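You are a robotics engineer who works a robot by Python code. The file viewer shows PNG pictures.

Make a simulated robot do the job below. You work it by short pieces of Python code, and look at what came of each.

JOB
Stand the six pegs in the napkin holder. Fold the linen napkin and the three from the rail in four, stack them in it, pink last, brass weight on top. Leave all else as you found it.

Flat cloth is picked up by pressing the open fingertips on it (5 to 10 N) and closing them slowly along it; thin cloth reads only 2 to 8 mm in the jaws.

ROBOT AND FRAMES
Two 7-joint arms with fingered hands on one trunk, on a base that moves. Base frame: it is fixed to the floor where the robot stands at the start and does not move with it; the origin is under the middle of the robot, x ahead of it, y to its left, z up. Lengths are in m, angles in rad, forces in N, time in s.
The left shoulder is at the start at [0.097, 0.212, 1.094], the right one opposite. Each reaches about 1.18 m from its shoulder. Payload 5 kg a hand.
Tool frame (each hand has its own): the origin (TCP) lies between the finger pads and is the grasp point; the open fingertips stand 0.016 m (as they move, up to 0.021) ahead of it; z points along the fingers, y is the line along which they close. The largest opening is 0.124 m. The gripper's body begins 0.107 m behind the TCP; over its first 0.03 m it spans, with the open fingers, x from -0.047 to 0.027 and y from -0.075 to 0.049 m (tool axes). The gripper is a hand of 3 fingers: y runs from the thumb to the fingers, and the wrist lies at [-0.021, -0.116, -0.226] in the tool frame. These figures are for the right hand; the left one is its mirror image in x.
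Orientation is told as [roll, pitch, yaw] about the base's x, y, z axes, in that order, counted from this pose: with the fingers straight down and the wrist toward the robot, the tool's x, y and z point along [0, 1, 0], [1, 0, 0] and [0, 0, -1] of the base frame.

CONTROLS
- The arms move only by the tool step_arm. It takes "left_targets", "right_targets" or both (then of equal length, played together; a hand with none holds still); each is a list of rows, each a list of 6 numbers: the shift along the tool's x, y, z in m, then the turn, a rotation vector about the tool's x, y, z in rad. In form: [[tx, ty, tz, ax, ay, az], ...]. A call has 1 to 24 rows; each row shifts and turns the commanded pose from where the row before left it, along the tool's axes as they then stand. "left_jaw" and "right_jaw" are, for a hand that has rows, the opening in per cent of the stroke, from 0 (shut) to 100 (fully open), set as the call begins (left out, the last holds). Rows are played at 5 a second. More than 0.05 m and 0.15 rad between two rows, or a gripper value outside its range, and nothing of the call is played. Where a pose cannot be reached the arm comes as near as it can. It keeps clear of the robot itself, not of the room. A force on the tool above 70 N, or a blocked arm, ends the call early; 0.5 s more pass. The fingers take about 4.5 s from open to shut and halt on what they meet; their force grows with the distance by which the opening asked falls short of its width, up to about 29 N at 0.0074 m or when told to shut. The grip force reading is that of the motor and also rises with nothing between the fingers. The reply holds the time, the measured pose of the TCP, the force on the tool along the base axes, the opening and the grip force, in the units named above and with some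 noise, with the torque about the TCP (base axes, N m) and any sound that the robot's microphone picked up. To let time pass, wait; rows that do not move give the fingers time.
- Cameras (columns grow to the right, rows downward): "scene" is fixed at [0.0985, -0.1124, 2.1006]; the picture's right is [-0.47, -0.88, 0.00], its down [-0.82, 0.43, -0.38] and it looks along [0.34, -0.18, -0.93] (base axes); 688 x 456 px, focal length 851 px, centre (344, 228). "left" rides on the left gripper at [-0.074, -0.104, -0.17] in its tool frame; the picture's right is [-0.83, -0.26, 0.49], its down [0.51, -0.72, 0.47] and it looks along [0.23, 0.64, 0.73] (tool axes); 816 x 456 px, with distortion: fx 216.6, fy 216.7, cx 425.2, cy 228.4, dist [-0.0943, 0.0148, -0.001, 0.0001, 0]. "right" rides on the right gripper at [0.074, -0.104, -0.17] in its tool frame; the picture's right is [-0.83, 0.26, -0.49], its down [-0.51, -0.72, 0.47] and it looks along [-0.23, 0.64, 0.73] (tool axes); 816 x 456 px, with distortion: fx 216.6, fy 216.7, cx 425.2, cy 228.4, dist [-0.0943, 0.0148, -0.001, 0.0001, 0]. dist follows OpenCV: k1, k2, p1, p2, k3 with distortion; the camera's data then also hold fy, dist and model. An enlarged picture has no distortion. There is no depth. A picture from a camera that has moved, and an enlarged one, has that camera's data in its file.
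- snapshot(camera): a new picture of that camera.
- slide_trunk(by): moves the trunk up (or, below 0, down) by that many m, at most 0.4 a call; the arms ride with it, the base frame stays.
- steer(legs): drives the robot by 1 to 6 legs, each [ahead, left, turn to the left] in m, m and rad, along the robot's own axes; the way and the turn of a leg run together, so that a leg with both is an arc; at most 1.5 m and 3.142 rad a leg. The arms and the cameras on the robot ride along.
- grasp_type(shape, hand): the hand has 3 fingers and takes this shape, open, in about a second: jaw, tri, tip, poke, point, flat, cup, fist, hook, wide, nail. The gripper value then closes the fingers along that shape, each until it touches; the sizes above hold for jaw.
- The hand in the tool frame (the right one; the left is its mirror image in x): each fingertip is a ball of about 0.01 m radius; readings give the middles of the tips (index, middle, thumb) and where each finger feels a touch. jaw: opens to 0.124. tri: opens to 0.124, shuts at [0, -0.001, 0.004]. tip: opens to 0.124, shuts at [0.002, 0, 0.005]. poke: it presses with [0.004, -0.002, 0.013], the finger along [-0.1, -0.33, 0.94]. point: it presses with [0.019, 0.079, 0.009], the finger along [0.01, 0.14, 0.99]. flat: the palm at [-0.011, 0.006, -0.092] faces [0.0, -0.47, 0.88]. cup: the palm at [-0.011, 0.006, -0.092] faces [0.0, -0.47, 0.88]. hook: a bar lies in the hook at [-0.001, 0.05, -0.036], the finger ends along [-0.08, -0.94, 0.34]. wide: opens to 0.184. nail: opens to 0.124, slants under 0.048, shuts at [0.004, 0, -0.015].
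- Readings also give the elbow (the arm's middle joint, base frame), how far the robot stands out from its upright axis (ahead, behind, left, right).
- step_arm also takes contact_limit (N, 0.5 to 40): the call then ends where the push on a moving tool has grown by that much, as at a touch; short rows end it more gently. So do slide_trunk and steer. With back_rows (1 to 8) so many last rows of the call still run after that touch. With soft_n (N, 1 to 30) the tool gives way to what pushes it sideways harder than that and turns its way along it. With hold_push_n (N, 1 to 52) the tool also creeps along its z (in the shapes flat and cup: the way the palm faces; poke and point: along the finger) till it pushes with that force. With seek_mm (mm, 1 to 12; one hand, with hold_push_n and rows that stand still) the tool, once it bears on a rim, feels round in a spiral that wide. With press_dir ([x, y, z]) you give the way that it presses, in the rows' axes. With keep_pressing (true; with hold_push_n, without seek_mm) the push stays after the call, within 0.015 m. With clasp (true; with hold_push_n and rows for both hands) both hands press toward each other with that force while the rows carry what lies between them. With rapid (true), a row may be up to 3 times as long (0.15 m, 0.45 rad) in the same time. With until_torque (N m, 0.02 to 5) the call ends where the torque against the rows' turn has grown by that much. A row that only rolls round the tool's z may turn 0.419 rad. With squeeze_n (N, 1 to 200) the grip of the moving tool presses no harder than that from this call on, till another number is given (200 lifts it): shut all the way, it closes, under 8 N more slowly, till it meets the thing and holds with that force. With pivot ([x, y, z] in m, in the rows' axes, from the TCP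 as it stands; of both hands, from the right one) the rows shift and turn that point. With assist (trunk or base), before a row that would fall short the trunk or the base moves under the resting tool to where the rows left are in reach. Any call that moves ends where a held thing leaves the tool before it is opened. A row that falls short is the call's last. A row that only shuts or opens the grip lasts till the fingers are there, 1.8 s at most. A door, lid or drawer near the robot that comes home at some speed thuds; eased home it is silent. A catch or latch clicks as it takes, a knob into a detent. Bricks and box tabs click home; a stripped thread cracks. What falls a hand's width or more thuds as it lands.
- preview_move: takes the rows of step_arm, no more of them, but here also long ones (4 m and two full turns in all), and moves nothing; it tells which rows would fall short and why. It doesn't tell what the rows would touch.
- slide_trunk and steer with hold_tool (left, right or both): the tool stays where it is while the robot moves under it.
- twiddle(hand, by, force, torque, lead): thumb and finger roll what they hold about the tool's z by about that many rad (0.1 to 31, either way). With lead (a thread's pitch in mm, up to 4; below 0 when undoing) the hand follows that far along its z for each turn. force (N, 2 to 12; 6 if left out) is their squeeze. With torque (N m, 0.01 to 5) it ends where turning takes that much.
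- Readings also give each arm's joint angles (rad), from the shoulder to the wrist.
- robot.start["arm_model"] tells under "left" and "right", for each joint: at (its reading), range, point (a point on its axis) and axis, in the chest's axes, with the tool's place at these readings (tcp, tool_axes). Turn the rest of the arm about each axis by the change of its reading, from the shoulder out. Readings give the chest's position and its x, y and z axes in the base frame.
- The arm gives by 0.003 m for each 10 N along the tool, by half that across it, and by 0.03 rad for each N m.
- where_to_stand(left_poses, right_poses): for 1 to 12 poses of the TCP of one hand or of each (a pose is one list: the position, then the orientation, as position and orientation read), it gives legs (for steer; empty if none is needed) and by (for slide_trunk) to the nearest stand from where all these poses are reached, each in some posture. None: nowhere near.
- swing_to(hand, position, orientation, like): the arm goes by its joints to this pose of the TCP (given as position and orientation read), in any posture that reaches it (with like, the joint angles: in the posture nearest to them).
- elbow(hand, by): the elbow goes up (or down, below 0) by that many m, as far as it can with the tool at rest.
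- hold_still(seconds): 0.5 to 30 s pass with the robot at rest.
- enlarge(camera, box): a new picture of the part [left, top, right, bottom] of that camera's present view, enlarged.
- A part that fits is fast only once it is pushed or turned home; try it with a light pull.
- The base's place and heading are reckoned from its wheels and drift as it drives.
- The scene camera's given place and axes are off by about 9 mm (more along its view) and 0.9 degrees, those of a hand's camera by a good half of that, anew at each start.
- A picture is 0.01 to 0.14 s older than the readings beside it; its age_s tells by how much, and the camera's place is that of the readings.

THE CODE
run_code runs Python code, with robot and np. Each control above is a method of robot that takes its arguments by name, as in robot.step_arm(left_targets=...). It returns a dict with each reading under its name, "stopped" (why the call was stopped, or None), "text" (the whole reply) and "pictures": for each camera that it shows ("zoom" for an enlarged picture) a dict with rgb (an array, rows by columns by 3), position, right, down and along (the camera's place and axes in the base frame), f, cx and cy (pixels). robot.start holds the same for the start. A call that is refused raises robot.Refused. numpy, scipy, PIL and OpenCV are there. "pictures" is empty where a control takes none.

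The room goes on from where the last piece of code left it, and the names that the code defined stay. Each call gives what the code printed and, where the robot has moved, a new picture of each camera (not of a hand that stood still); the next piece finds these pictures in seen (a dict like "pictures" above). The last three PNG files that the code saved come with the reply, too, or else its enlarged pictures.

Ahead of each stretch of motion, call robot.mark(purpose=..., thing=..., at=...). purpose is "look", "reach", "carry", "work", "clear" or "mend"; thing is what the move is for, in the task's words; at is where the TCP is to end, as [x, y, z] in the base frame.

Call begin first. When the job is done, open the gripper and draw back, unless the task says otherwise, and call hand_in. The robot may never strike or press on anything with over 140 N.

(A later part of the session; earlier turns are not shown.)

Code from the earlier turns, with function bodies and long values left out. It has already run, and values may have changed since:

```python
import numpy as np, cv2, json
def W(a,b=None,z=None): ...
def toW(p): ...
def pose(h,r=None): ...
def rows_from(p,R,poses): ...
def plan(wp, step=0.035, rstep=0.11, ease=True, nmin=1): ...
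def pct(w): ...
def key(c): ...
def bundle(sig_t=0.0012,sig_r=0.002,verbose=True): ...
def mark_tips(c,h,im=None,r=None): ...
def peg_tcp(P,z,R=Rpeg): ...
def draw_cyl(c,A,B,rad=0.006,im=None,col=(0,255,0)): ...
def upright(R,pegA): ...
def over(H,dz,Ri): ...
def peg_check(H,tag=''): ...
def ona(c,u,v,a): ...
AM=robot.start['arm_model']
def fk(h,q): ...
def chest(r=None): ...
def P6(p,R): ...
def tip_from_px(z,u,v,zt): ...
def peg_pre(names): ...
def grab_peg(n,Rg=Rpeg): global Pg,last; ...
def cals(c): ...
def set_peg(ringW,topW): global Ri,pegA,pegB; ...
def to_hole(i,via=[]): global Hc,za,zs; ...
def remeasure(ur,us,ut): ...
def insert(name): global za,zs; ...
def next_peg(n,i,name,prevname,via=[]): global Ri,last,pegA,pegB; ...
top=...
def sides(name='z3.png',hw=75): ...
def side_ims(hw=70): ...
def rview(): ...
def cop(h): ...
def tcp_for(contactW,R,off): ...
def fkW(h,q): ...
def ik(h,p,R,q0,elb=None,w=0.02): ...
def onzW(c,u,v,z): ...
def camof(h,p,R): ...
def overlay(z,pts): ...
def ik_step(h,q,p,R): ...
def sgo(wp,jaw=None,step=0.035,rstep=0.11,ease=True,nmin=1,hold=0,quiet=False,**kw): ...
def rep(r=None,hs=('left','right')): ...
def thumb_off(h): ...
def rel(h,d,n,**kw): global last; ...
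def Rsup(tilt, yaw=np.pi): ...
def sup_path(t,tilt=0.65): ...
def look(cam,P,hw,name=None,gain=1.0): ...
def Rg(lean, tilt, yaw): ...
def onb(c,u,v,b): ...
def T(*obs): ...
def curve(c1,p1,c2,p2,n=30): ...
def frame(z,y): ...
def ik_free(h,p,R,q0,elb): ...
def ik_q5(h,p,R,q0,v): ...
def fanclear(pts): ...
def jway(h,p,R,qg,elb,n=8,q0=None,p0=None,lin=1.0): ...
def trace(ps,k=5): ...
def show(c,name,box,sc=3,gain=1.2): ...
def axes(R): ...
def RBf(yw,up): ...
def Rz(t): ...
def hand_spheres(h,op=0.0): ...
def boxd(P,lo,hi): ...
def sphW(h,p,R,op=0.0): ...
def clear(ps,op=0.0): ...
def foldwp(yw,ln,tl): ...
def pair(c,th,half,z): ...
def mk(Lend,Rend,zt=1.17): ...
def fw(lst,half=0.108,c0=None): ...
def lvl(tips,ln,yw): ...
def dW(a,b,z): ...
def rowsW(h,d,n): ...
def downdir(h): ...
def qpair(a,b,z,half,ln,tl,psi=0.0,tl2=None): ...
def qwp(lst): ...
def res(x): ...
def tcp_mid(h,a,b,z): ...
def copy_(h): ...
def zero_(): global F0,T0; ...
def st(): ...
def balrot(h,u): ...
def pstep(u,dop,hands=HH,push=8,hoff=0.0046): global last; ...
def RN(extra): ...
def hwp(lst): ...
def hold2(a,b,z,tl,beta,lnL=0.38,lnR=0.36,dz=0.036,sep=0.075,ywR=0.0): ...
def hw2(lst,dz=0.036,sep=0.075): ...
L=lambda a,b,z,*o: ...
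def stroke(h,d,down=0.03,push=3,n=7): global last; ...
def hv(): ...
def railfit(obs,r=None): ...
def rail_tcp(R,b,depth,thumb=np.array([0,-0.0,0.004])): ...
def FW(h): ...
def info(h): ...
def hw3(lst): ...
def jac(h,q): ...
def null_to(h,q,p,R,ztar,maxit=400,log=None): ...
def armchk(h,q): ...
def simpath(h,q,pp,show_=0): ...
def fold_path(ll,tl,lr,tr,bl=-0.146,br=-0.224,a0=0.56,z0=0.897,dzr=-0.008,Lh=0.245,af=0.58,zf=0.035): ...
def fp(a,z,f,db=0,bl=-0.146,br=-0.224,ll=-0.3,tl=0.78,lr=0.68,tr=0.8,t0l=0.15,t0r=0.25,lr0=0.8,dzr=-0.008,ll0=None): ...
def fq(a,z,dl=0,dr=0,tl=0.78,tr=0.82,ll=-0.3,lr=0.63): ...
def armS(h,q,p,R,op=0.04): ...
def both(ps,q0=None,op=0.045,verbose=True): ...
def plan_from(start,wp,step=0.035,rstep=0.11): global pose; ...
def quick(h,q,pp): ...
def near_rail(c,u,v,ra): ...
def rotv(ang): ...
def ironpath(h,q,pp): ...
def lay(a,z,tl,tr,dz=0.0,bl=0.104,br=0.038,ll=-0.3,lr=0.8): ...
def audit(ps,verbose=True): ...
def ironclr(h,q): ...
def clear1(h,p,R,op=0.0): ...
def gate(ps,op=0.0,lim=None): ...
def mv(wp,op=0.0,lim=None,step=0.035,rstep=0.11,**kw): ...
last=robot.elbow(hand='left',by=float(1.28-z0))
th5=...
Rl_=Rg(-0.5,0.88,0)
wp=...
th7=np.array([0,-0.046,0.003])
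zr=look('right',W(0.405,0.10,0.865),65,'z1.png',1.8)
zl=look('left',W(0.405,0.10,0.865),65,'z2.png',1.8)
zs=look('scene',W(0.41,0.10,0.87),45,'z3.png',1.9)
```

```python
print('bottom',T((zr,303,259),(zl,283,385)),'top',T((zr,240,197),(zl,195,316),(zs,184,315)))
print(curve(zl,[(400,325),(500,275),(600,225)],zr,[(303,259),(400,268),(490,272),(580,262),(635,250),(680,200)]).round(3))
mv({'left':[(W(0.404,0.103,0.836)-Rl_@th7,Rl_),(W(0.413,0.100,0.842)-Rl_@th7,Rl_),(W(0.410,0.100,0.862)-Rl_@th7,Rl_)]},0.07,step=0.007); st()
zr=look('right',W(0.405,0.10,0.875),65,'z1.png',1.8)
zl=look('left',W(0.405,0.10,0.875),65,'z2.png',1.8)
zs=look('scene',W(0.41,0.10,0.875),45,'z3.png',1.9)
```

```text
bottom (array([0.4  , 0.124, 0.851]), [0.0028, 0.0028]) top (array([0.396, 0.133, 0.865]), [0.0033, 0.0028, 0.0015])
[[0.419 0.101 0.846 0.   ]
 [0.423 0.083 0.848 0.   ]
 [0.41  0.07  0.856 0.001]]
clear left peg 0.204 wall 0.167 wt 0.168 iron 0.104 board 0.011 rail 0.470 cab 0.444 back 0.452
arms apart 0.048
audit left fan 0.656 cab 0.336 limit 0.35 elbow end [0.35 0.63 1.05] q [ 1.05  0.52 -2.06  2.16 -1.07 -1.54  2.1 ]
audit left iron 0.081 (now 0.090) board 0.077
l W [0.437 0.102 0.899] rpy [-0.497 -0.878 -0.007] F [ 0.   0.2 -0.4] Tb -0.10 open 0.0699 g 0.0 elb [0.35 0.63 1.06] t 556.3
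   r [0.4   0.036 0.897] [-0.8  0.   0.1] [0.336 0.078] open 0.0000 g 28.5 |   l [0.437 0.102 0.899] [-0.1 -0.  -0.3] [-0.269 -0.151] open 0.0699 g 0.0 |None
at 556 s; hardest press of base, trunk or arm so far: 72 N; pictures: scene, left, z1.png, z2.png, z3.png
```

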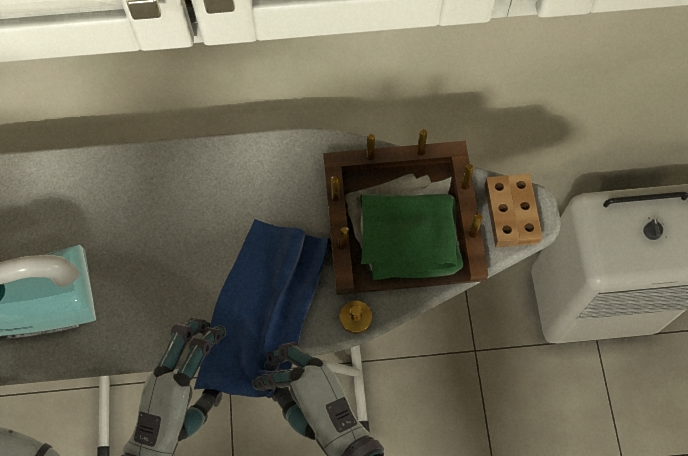

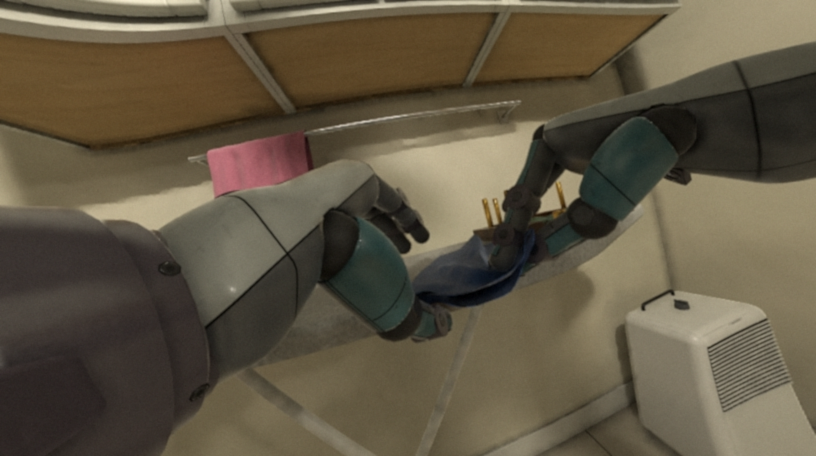

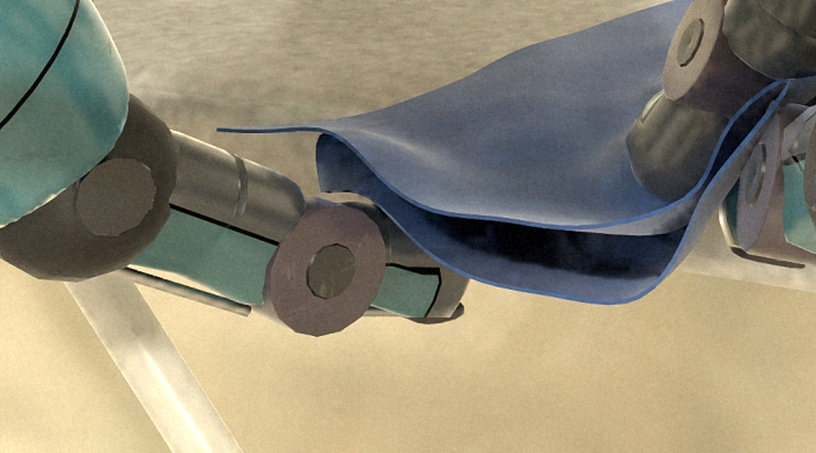

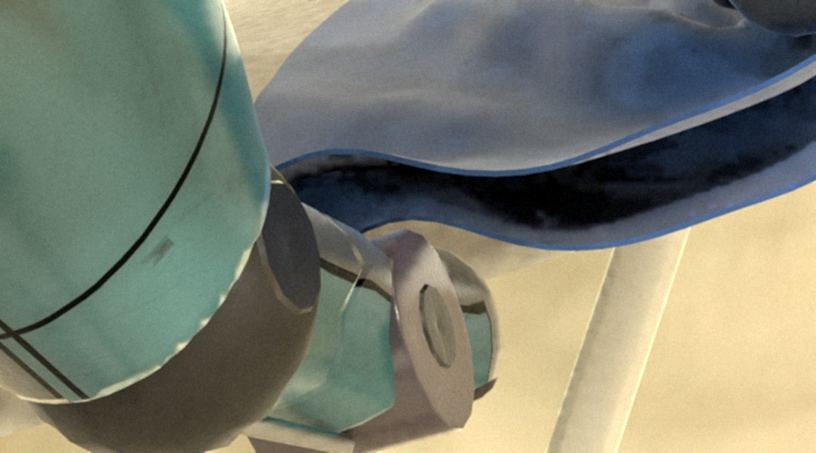

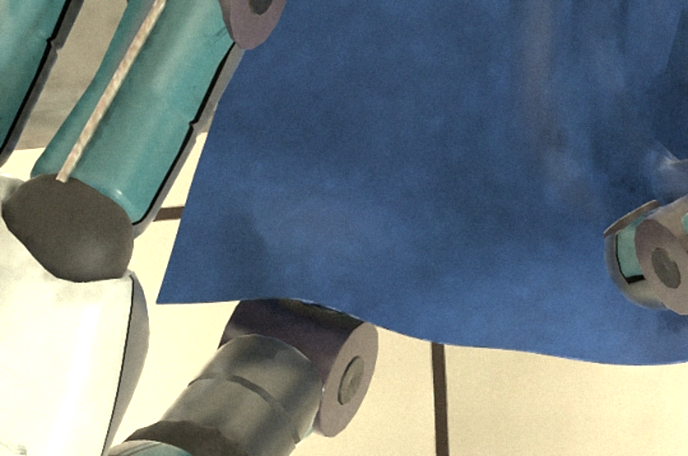

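```python
mv({'left':[(W(0.405,0.111,0.864)-Rl_@th7,Rl_)]},0.07,nmin=4); st()
zr=look('right',W(0.405,0.10,0.875),65,'z1.png',1.8)
zl=look('left',W(0.405,0.10,0.875),65,'z2.png',1.8)
zs=look('scene',W(0.41,0.10,0.875),45,'z3.png',1.9)
```

```text
clear left peg 0.218 wall 0.182 wt 0.182 iron 0.107 board 0.019 rail 0.472 cab 0.445 back 0.459
arms apart 0.055
audit left fan 0.666 cab 0.333 limit 0.34 elbow end [0.35 0.64 1.06] q [ 1.05  0.54 -2.08  2.18 -1.08 -1.55  2.1 ]
audit left iron 0.087 (now 0.083) board 0.086
l W [0.432 0.112 0.901] rpy [-0.506 -0.883  0.004] F [ 0.3  0.  -0.3] Tb -0.07 open 0.0699 g 0.0 elb [0.35 0.64 1.06] t 557.5
   r [0.4   0.036 0.898] [-0.9 -0.   0.2] [0.131 0.023] open 0.0000 g 29.9 |   l [0.432 0.112 0.901] [ 0.2 -0.2 -0.2] [-0.223 -0.345] open 0.0699 g 0.0 |None
at 558 s; hardest press of base, trunk or arm so far: 72 N; pictures: scene, left, z1.png, z2.png, z3.png
```

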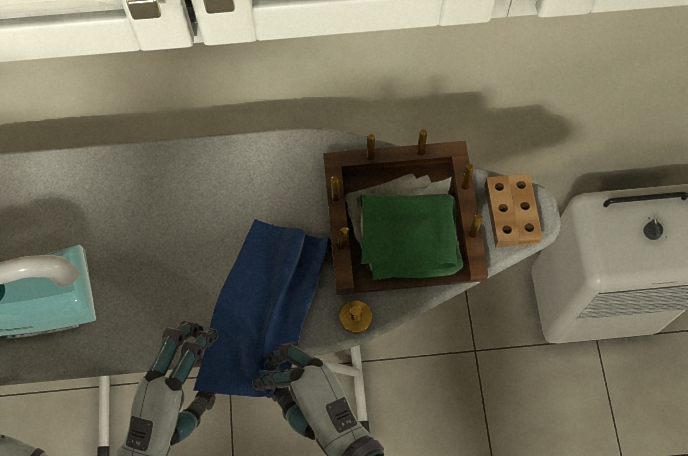

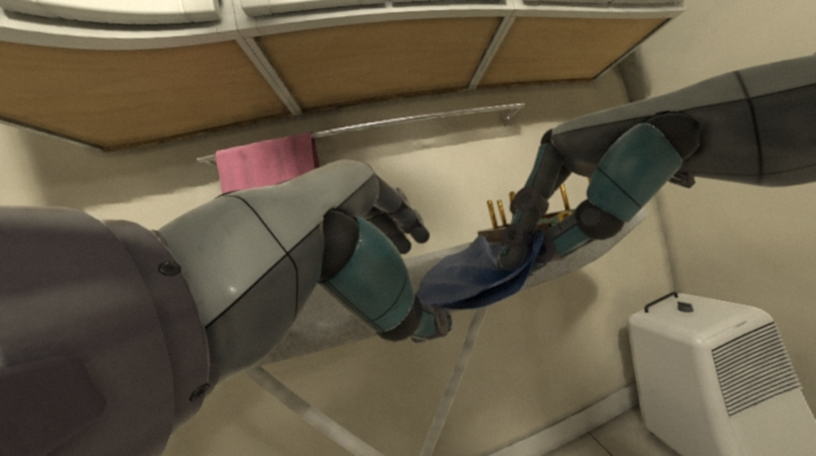

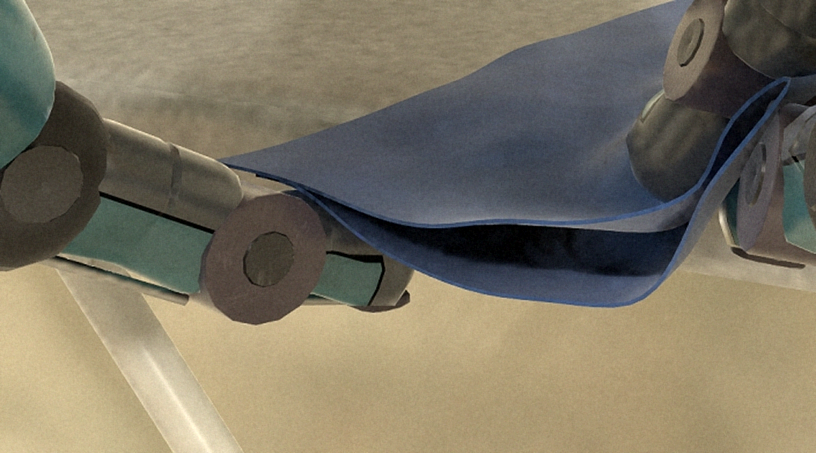

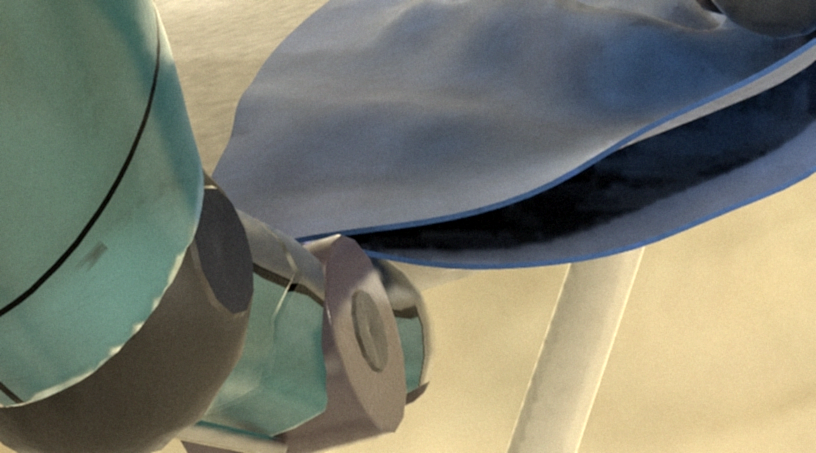

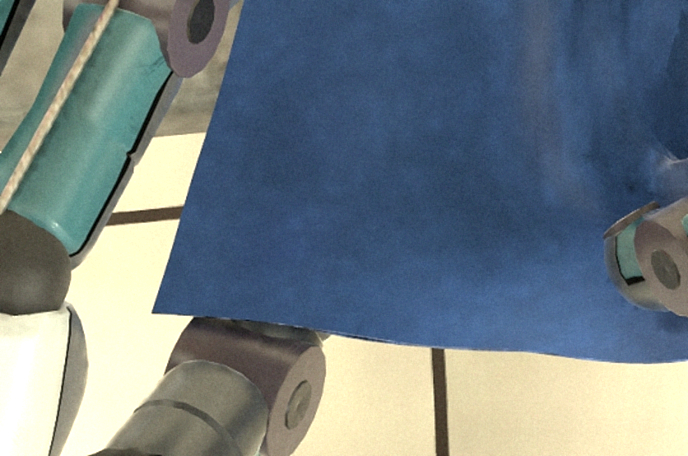

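```python
mv({'left':[(W(0.4135,0.110,0.889),Rl_)]},0.0,nmin=14,ease=False,jaw={'left':0},hold=3,squeeze_n=200); st(); print(last['left_fingertips'])
zr=look('right',W(0.405,0.10,0.885),65,'z1.png',1.8)
zl=look('left',W(0.405,0.10,0.885),65,'z2.png',1.8)
zs=look('scene',W(0.41,0.10,0.885),45,'z3.png',1.9)
```

```text
clear left peg 0.233 wall 0.188 wt 0.178 iron 0.109 board 0.004 rail 0.497 cab 0.450 back 0.486
Traceback (most recent call last):
  File "code230", line 1, in <module>
    mv({'left':[(W(0.4135,0.110,0.889),Rl_)]},0.0,nmin=14,ease=False,jaw={'left':0},hold=3,squeeze_n=200); st(); print(last['left_fingertips'])
    ~~^^^^^^^^^^^^^^^^^^^^^^^^^^^^^^^^^^^^^^^^^^^^^^^^^^^^^^^^^^^^^^^^^^^^^^^^^^^^^^^^^^^^^^^^^^^^^^^^^^^
  File "code218", line 30, in mv
    gate(plan(wp,min(step,0.015),min(rstep,0.06)),op,lim)
    ~~~~^^^^^^^^^^^^^^^^^^^^^^^^^^^^^^^^^^^^^^^^^^^^^^^^^
  File "code218", line 17, in gate
    if min(d[k] for d in D)<L_[k]: raise RuntimeError('clearance %s %s'%(h,k))
                                   ^^^^^^^^^^^^^^^^^^^^^^^^^^^^^^^^^^^^^^^^^^^
RuntimeError: clearance left board
at 558 s; hardest press of base, trunk or arm so far: 72 N; pictures: none, as the robot has not moved
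```

```python
mv({'left':[(W(0.4135,0.110,0.894),Rl_)]},0.0,nmin=14,ease=False,jaw={'left':0},hold=3,squeeze_n=200); st(); print(last['left_fingertips'])
zr=look('right',W(0.405,0.10,0.885),65,'z1.png',1.8)
zl=look('left',W(0.405,0.10,0.885),65,'z2.png',1.8)
zs=look('scene',W(0.41,0.10,0.885),45,'z3.png',1.9)
```

```text
clear left peg 0.235 wall 0.190 wt 0.178 iron 0.112 board 0.008 rail 0.501 cab 0.453 back 0.491
arms apart 0.034
audit left fan 0.662 cab 0.342 limit 0.34 elbow end [0.34 0.64 1.05] q [ 1.02  0.53 -2.09  2.17 -1.11 -1.57  2.09]
audit left iron 0.090 (now 0.088) board 0.085
l W [0.414 0.109 0.893] rpy [-0.506 -0.882  0.004] F [ 0.3 -0.1  0.2] Tb -0.02 open 0.0 g 28.3 elb [0.34 0.64 1.05] t 561.0
   r [0.4   0.036 0.897] [-0.8  0.2  0.2] [ 0.15  -0.045] open 0.0000 g 29.2 |   l [0.414 0.109 0.893] [ 0.2 -0.4  0.3] [-0.005  0.353] open 0.0000 g 28.3 |None
[[-0.0073, 0.0061, 0.0059], [0.0143, 0.0033, 0.0033], [0.0018, -0.0084, 0.0035]]
at 561 s; hardest press of base, trunk or arm so far: 72 N; pictures: scene, left, z1.png, z2.png, z3.png
```

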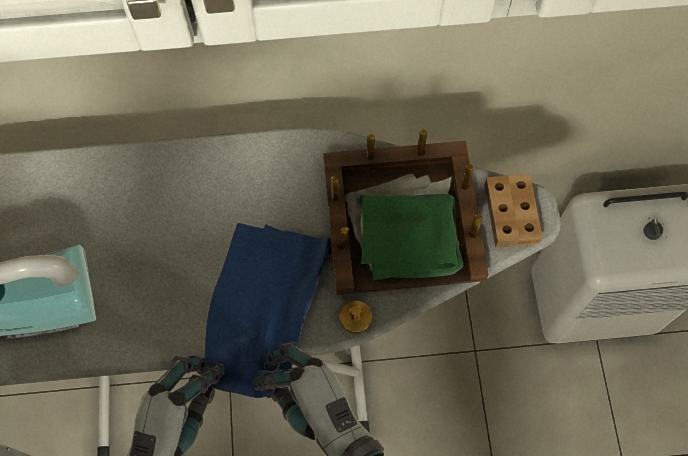

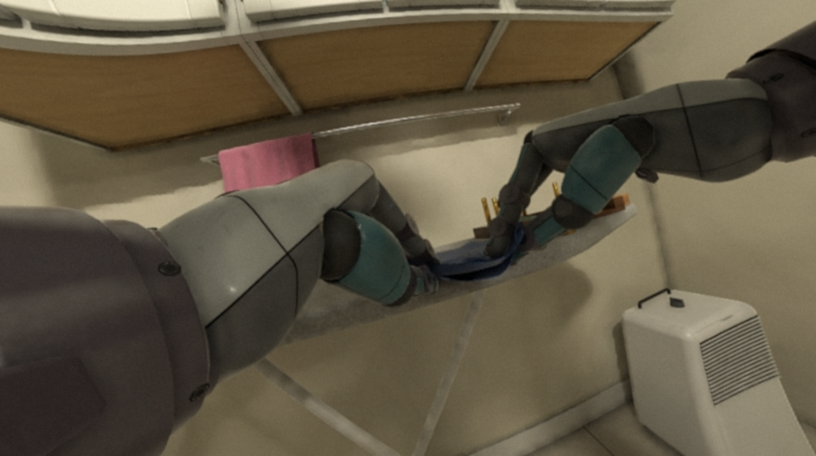

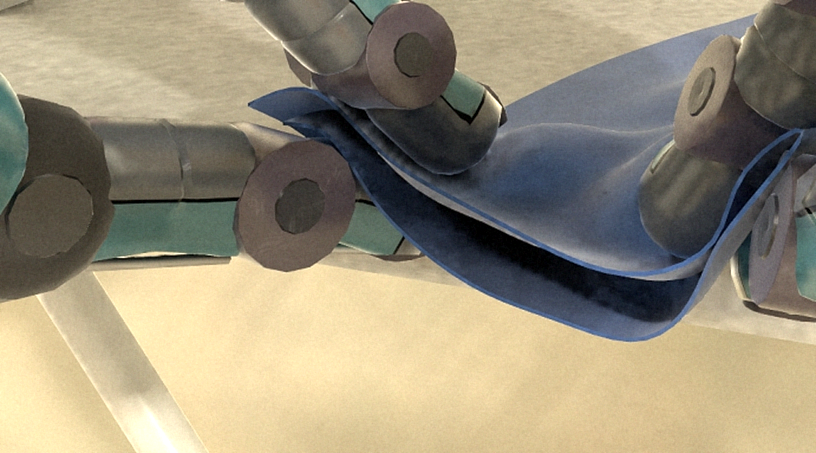

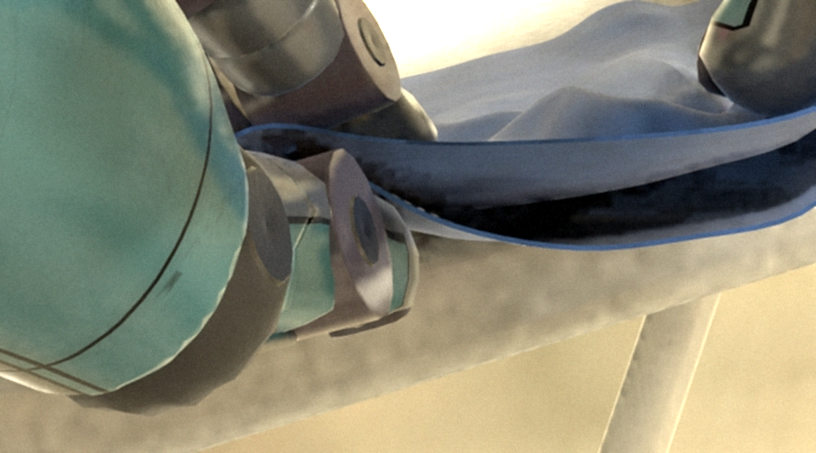

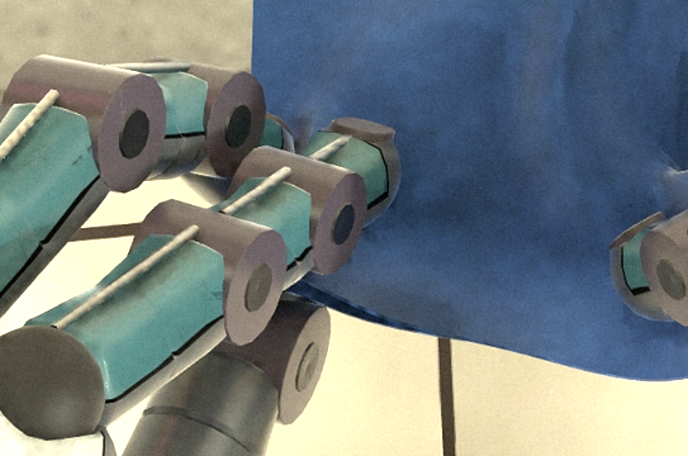

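```python
wp=hw3([((0.44,0.109,0.96),(-0.47,0.65,0),(0.432,0.036,0.958),(0.75,0.5,0)),((0.52,0.109,1.08),(-0.43,0.35,0),(0.518,0.036,1.072),(0.82,0.35,0)),((0.585,0.109,1.192),(-0.4,0.15,0),(0.585,0.036,1.18),(0.85,0.25,0))])
robot.mark(purpose='carry',thing='blue napkin',at=W(0.585,0.036,1.18).tolist())
mv(wp,0,step=0.022,hold=3); st()
zl=look('left',W(0.575,0.065,1.03),85,'z1.png',1.4)
zr=look('right',W(0.575,0.065,1.03),100,'z2.png',1.4)
zs=look('scene',W(0.585,0.065,1.08),90,'z3.png',1.5)
```

```text
clear left peg 0.209 wall 0.188 wt 0.178 iron 0.116 board 0.013 rail 0.200 cab 0.040 back 0.309
clear right peg 0.130 wall 0.112 wt 0.089 iron 0.218 board 0.016 rail 0.205 cab 0.091 back 0.308
arms apart 0.032
audit left fan 0.659 cab 0.065 limit 0.05 elbow end [0.46 0.65 1.28] q [ 1.59  0.57 -1.34  2.3   0.7  -1.49  1.75]
audit right fan 0.244 cab 0.111 limit 0.08 elbow end [ 0.16 -0.23  0.95] q [ 0.39  0.48  0.17  2.35  1.07 -1.31  0.69]
audit left iron 0.092 (now 0.091) board 0.086
audit right iron 0.405 (now 0.415) board 0.154
l W [0.585 0.108 1.192] rpy [-0.4   -0.152 -0.004] F [ 0.3  0.  -0.2] Tb -0.02 open 0.0 g 28.4 elb [0.46 0.65 1.28] t 565.2
r W [0.585 0.036 1.18 ] rpy [ 0.852 -0.253 -0.002] F [-0.7  0.4 -0.2] Tb -0.08 open 0.0 g 29.0 elb [ 0.16 -0.23  0.95] t 565.2
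   r [0.585 0.036 1.18 ] [-1.2  0.   0. ] [inf inf] open 0.0000 g 29.0 |   l [0.585 0.108 1.192] [ 0.2 -0.2 -0.1] [ 0.015 -0.494] open 0.0000 g 28.4 |None
at 567 s; hardest press of base, trunk or arm so far: 72 N; pictures: scene, right, left, z1.png, z2.png, z3.png
```

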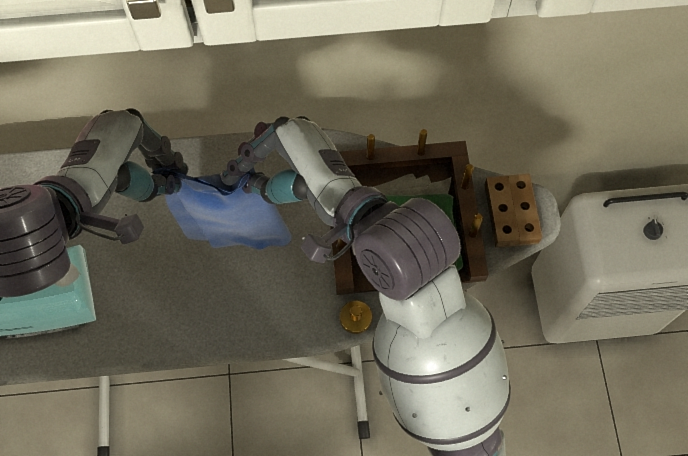

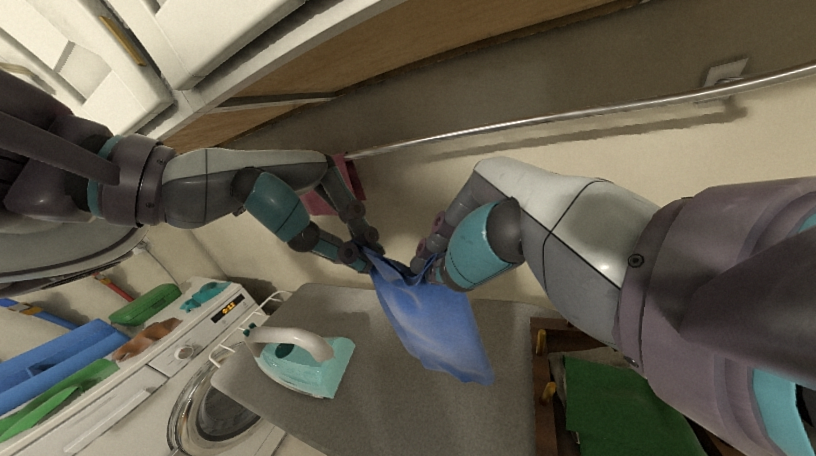

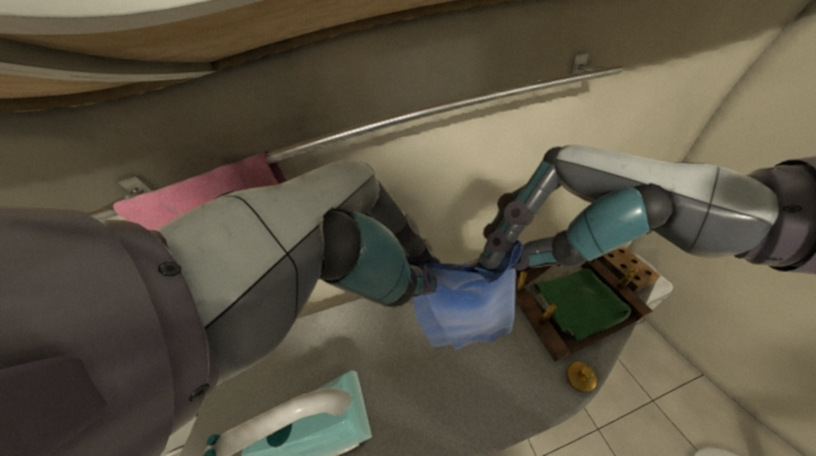

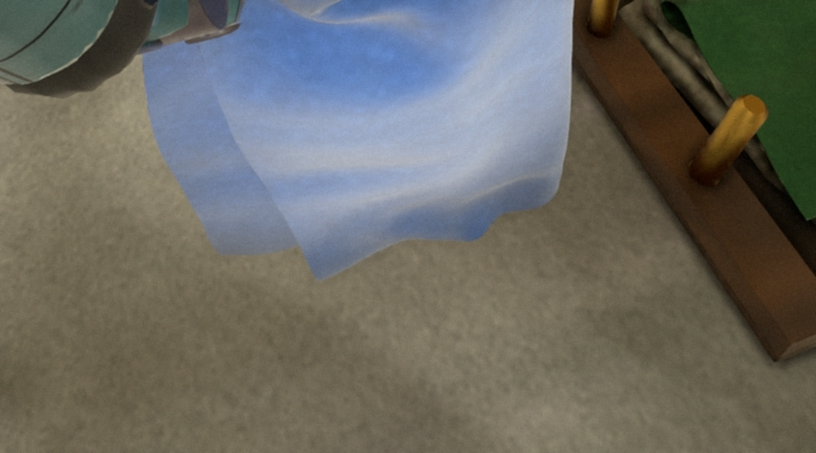

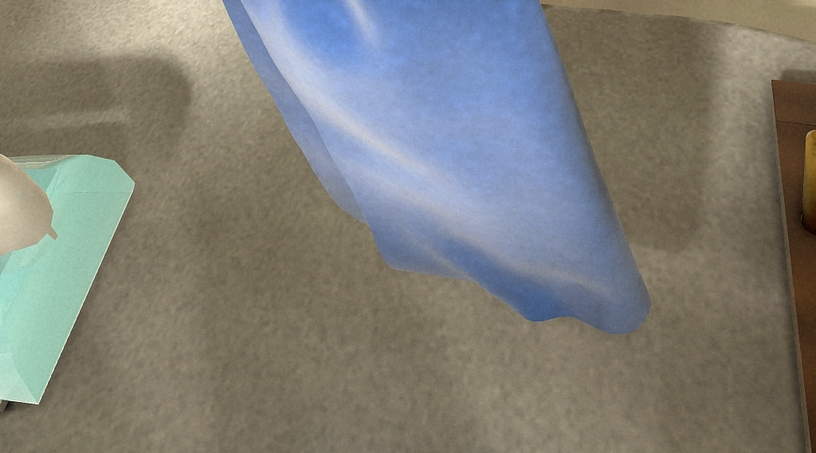

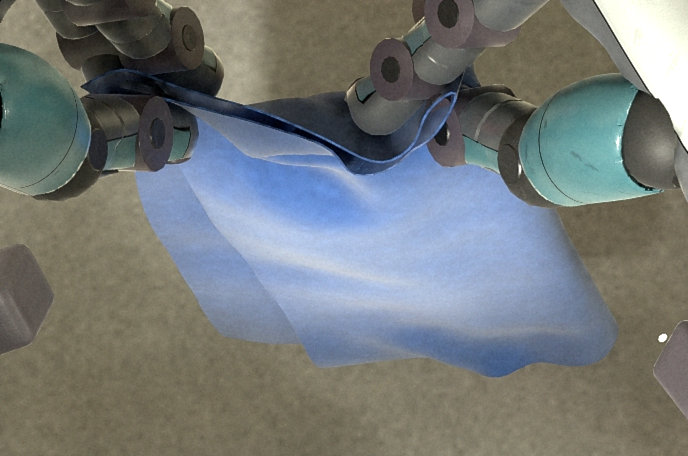

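```python
print('back corner',T((zl,220,253),(zs,226,339)),'front corner',T((zl,320,279),(zr,390,267),(zs,317,367)),'fold',T((zl,550,203),(zr,630,332),(zs,600,362)),'mid',T((zl,480,239),(zr,535,321),(zs,497,377)))
wp=hw3([((0.563,0.075,1.212),(-0.4,0.15,0),(0.563,-0.004,1.197),(0.85,0.25,0))])
mv(wp,0,step=0.015,hold=3); st()
zl=look('left',W(0.555,0.03,1.05),85,'z1.png',1.4)
zr=look('right',W(0.555,0.03,1.05),100,'z2.png',1.4)
zs=look('scene',W(0.565,0.03,1.10),90,'z3.png',1.5)
```

```text
back corner (array([0.622, 0.133, 0.907]), [0.0039, 0.0039]) front corner (array([0.585, 0.093, 0.958]), [0.0012, 0.0008, 0.0016]) fold (array([ 0.589, -0.01 ,  0.939]), [0.0015, 0.0034, 0.0047]) mid (array([0.58 , 0.027, 0.953]), [0.0021, 0.0017, 0.0034])
clear left peg 0.280 wall 0.327 wt 0.337 iron 0.226 board 0.299 rail 0.203 cab 0.033 back 0.311
clear right peg 0.221 wall 0.275 wt 0.290 iron 0.285 board 0.283 rail 0.207 cab 0.082 back 0.311
arms apart 0.032
audit left fan 0.674 cab 0.054 limit 0.21 elbow end [0.48 0.61 1.29] q [ 1.62  0.48 -1.32  2.3   0.71 -1.58  1.8 ]
audit right fan 0.218 cab 0.100 limit 0.15 elbow end [ 0.14 -0.26  0.96] q [ 0.35  0.54  0.28  2.37  1.18 -1.33  0.67]
audit left iron 0.202 (now 0.204) board 0.292
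audit right iron 0.434 (now 0.429) board 0.157
l W [0.563 0.075 1.211] rpy [-0.389 -0.145  0.005] F [-0.1 -2.3 -1.1] Tb -0.03 open 0.0 g 29.2 elb [0.48 0.61 1.3 ] t 569.0
r W [ 0.563 -0.005  1.197] rpy [ 0.847 -0.244 -0.002] F [-0.2  2.7  1. ] Tb -0.04 open 0.0 g 28.6 elb [ 0.14 -0.25  0.96] t 569.0
   r [ 0.563 -0.005  1.197] [-0.7  2.3  1.2] [0.047 0.004] open 0.0000 g 28.6 |   l [0.563 0.074 1.211] [-0.2 -2.6 -1. ] [-0.016 -0.1  ] open 0.0000 g 29.2 |None
at 569 s; hardest press of base, trunk or arm so far: 72 N; pictures: scene, right, left, z1.png, z2.png, z3.png
```

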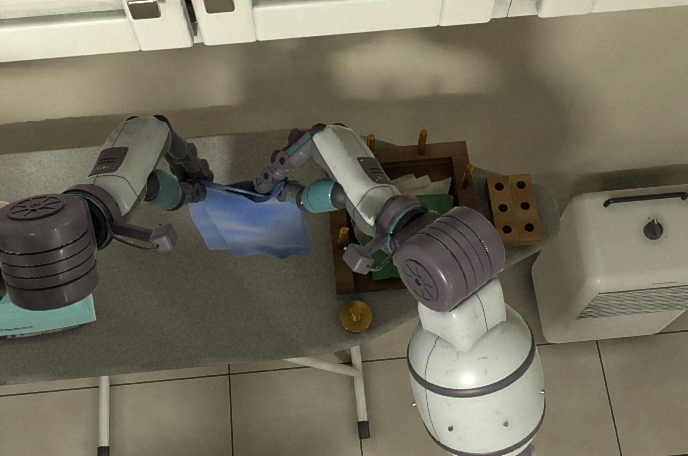

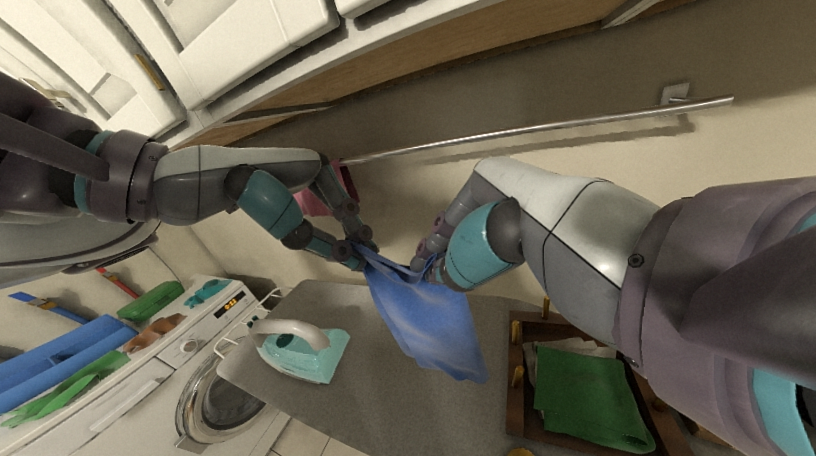

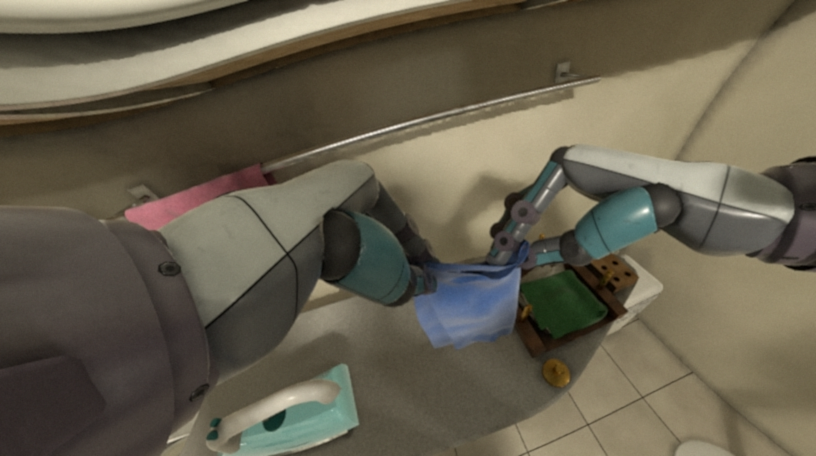

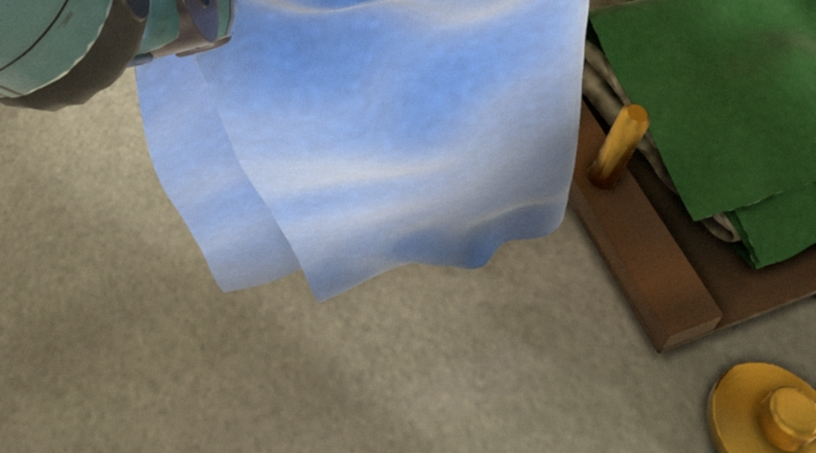

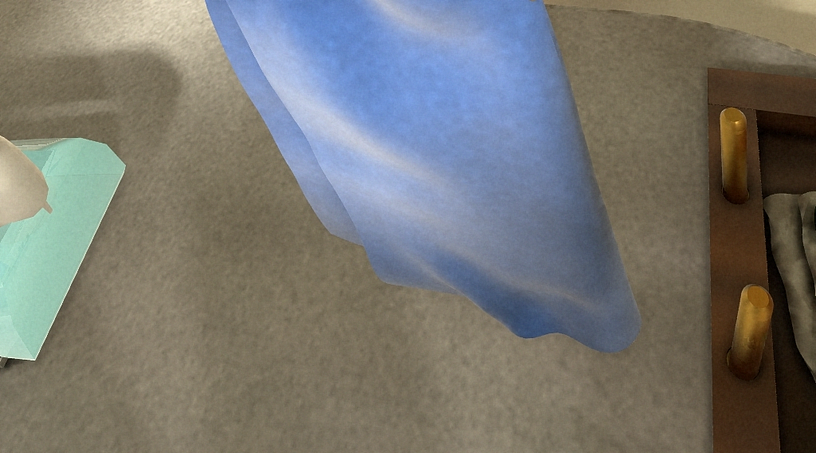

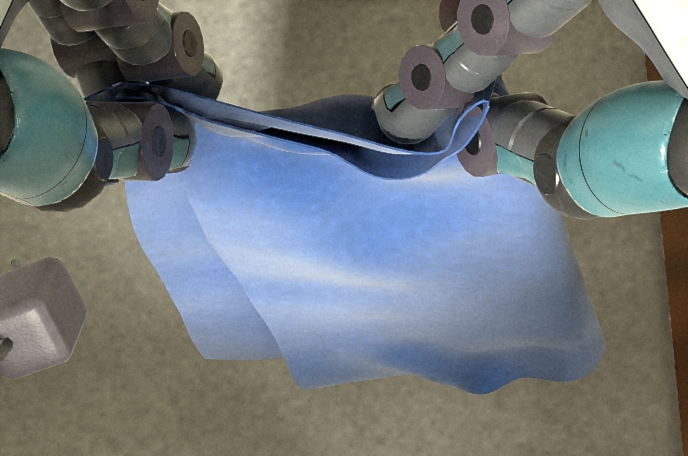

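```python
print('back corner',T((zl,223,292),(zr,330,232),(zs,205,358)),'\nfront corner',T((zl,322,301),(zr,384,282),(zs,302,388)),'\nfold',T((zl,555,230),(zr,622,351),(zs,590,375)),'\nmid',T((zl,480,268),(zr,527,338),(zs,483,393)))
print(curve(zl,[(138,70),(147,145),(175,205),(200,250)],zr,[(205,0),(235,70),(275,140),(305,195),(330,232)]).round(3))
top('scene',(0.625,-0.19),(0.13,0.13),z=0.905,res=0.00035,name='z1.png',gain=1.7);top('right',(0.625,-0.19),(0.13,0.13),z=0.905,res=0.00035,name='z2.png',gain=1.7);top('left',(0.625,-0.19),(0.13,0.13),z=0.905,res=0.00035,name='z3.png',gain=1.7)
```

```text
back corner (array([0.575, 0.096, 0.97 ]), [0.0013, 0.0012, 0.0019]) 
front corner (array([0.558, 0.059, 0.976]), [0.0006, 0.0008, 0.0013]) 
fold (array([ 0.561, -0.043,  0.958]), [0.0011, 0.0026, 0.003]) 
mid (array([ 0.554, -0.006,  0.968]), [0.0005, 0.0014, 0.0016])
[[0.575 0.096 1.139 0.005]
 [0.573 0.101 1.11  0.   ]
 [0.574 0.1   1.064 0.   ]
 [0.574 0.099 1.02  0.   ]]
at 569 s; hardest press of base, trunk or arm so far: 72 N; pictures: z1.png, z2.png, z3.png
```

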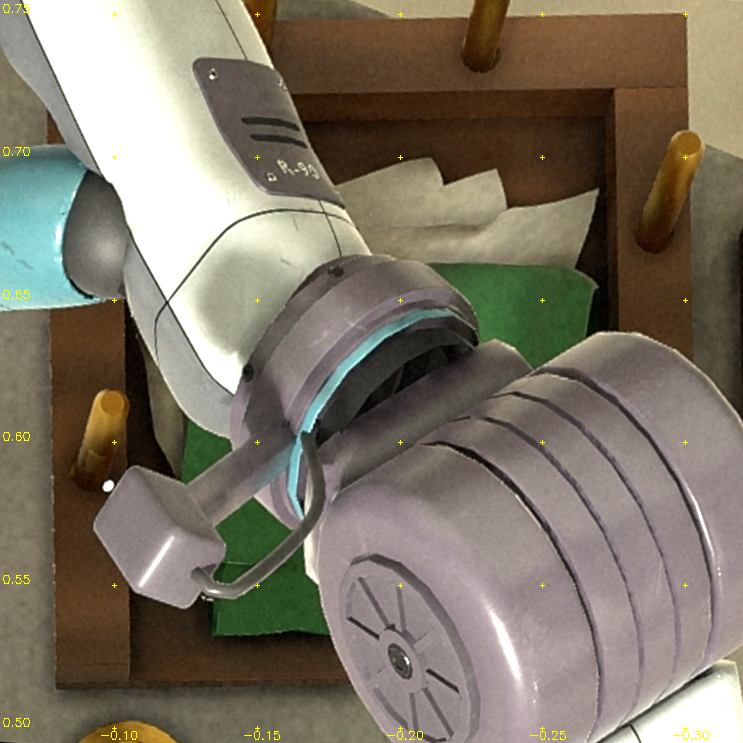

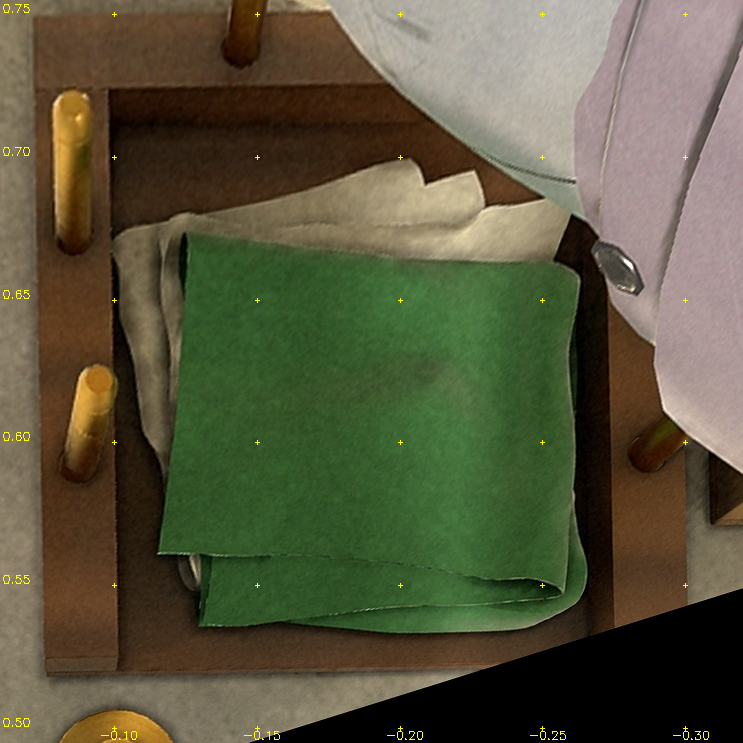

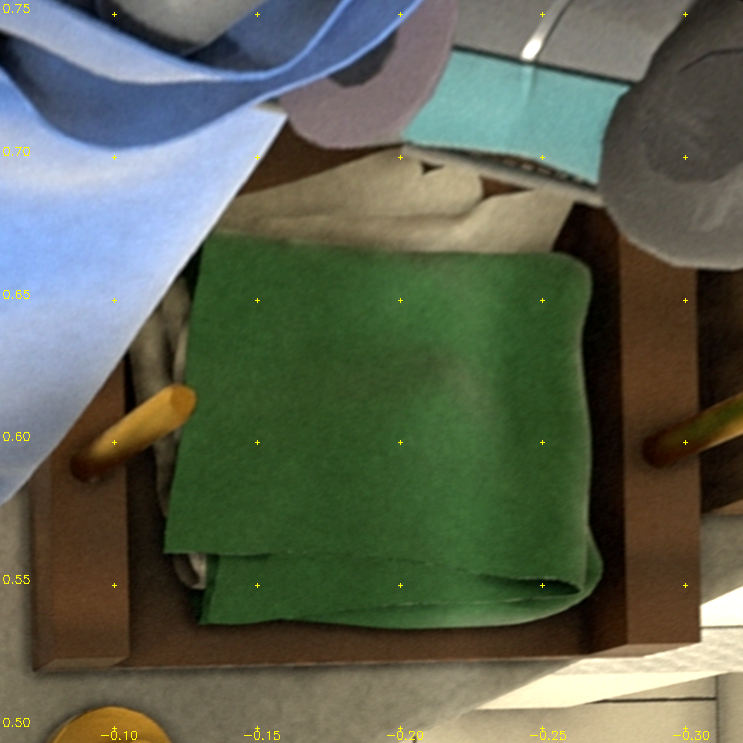

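```python
kb=dict(bl=-0.146,br=-0.225,ll0=-0.4,ll=-0.35,tl=0.8,lr0=0.85,lr=0.66,tr=0.82,dzr=-0.014)
P=[fp(0.548,1.204,0,0.12,**kb),fp(0.548,1.197,0,0.04,**kb),fp(0.558,1.172,0,0.007,**kb),fp(0.575,1.150,0,0.006,**kb),fp(0.612,1.123,0,0.006,**kb),fp(0.70,1.032,0.1,0.003,**kb)]
robot.mark(purpose='work',thing='blue napkin',at=W(0.70,-0.222,1.026).tolist())
mv(hw3(P),0,step=0.018); st()
top('scene',(0.625,-0.19),(0.13,0.13),z=0.91,res=0.00035,name='z1.png',gain=1.7);top('right',(0.625,-0.19),(0.13,0.13),z=0.91,res=0.00035,name='z2.png',gain=1.7);top('left',(0.625,-0.19),(0.13,0.13),z=0.91,res=0.00035,name='z3.png',gain=1.7)
```

```text
clear left peg 0.059 wall 0.116 wt 0.214 iron 0.264 board 0.143 rail 0.131 cab 0.033 back 0.197
clear right peg 0.042 wall 0.100 wt 0.233 iron 0.330 board 0.128 rail 0.162 cab 0.082 back 0.195
arms apart 0.038
audit left fan 0.479 cab 0.037 limit 0.23 elbow end [0.51 0.4  1.23] q [ 1.51  0.04 -1.59  1.61  0.39 -1.24  1.83]
audit right fan 0.141 cab 0.100 limit 0.16 elbow end [ 0.16 -0.25  0.96] q [ 0.41  0.52  0.4   1.64  1.42 -1.25 -0.1 ]
audit left iron 0.116 (now 0.207) board 0.228
audit right iron 0.473 (now 0.467) board 0.073
l W [ 0.7   -0.144  1.04 ] rpy [-0.403 -0.215 -0.002] F [ 0.1 -1.7 -0.8] Tb -0.03 open 0.0 g 29.4 elb [0.51 0.41 1.23] t 575.2
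r W [ 0.702 -0.221  1.026] rpy [ 0.834 -0.305  0.007] F [-0.4  2.2  0.8] Tb -0.03 open 0.0 g 28.8 elb [ 0.17 -0.25  0.96] t 575.2
   r [ 0.702 -0.221  1.026] [-0.9  1.9  1. ] [ 0.055 -0.022] open 0.0000 g 28.8 |   l [ 0.7   -0.144  1.04 ] [-0.  -2.  -0.7] [-0.01  -0.107] open 0.0000 g 29.4 |None
at 575 s; hardest press of base, trunk or arm so far: 72 N; pictures: scene, right, left, z1.png, z2.png, z3.png
```

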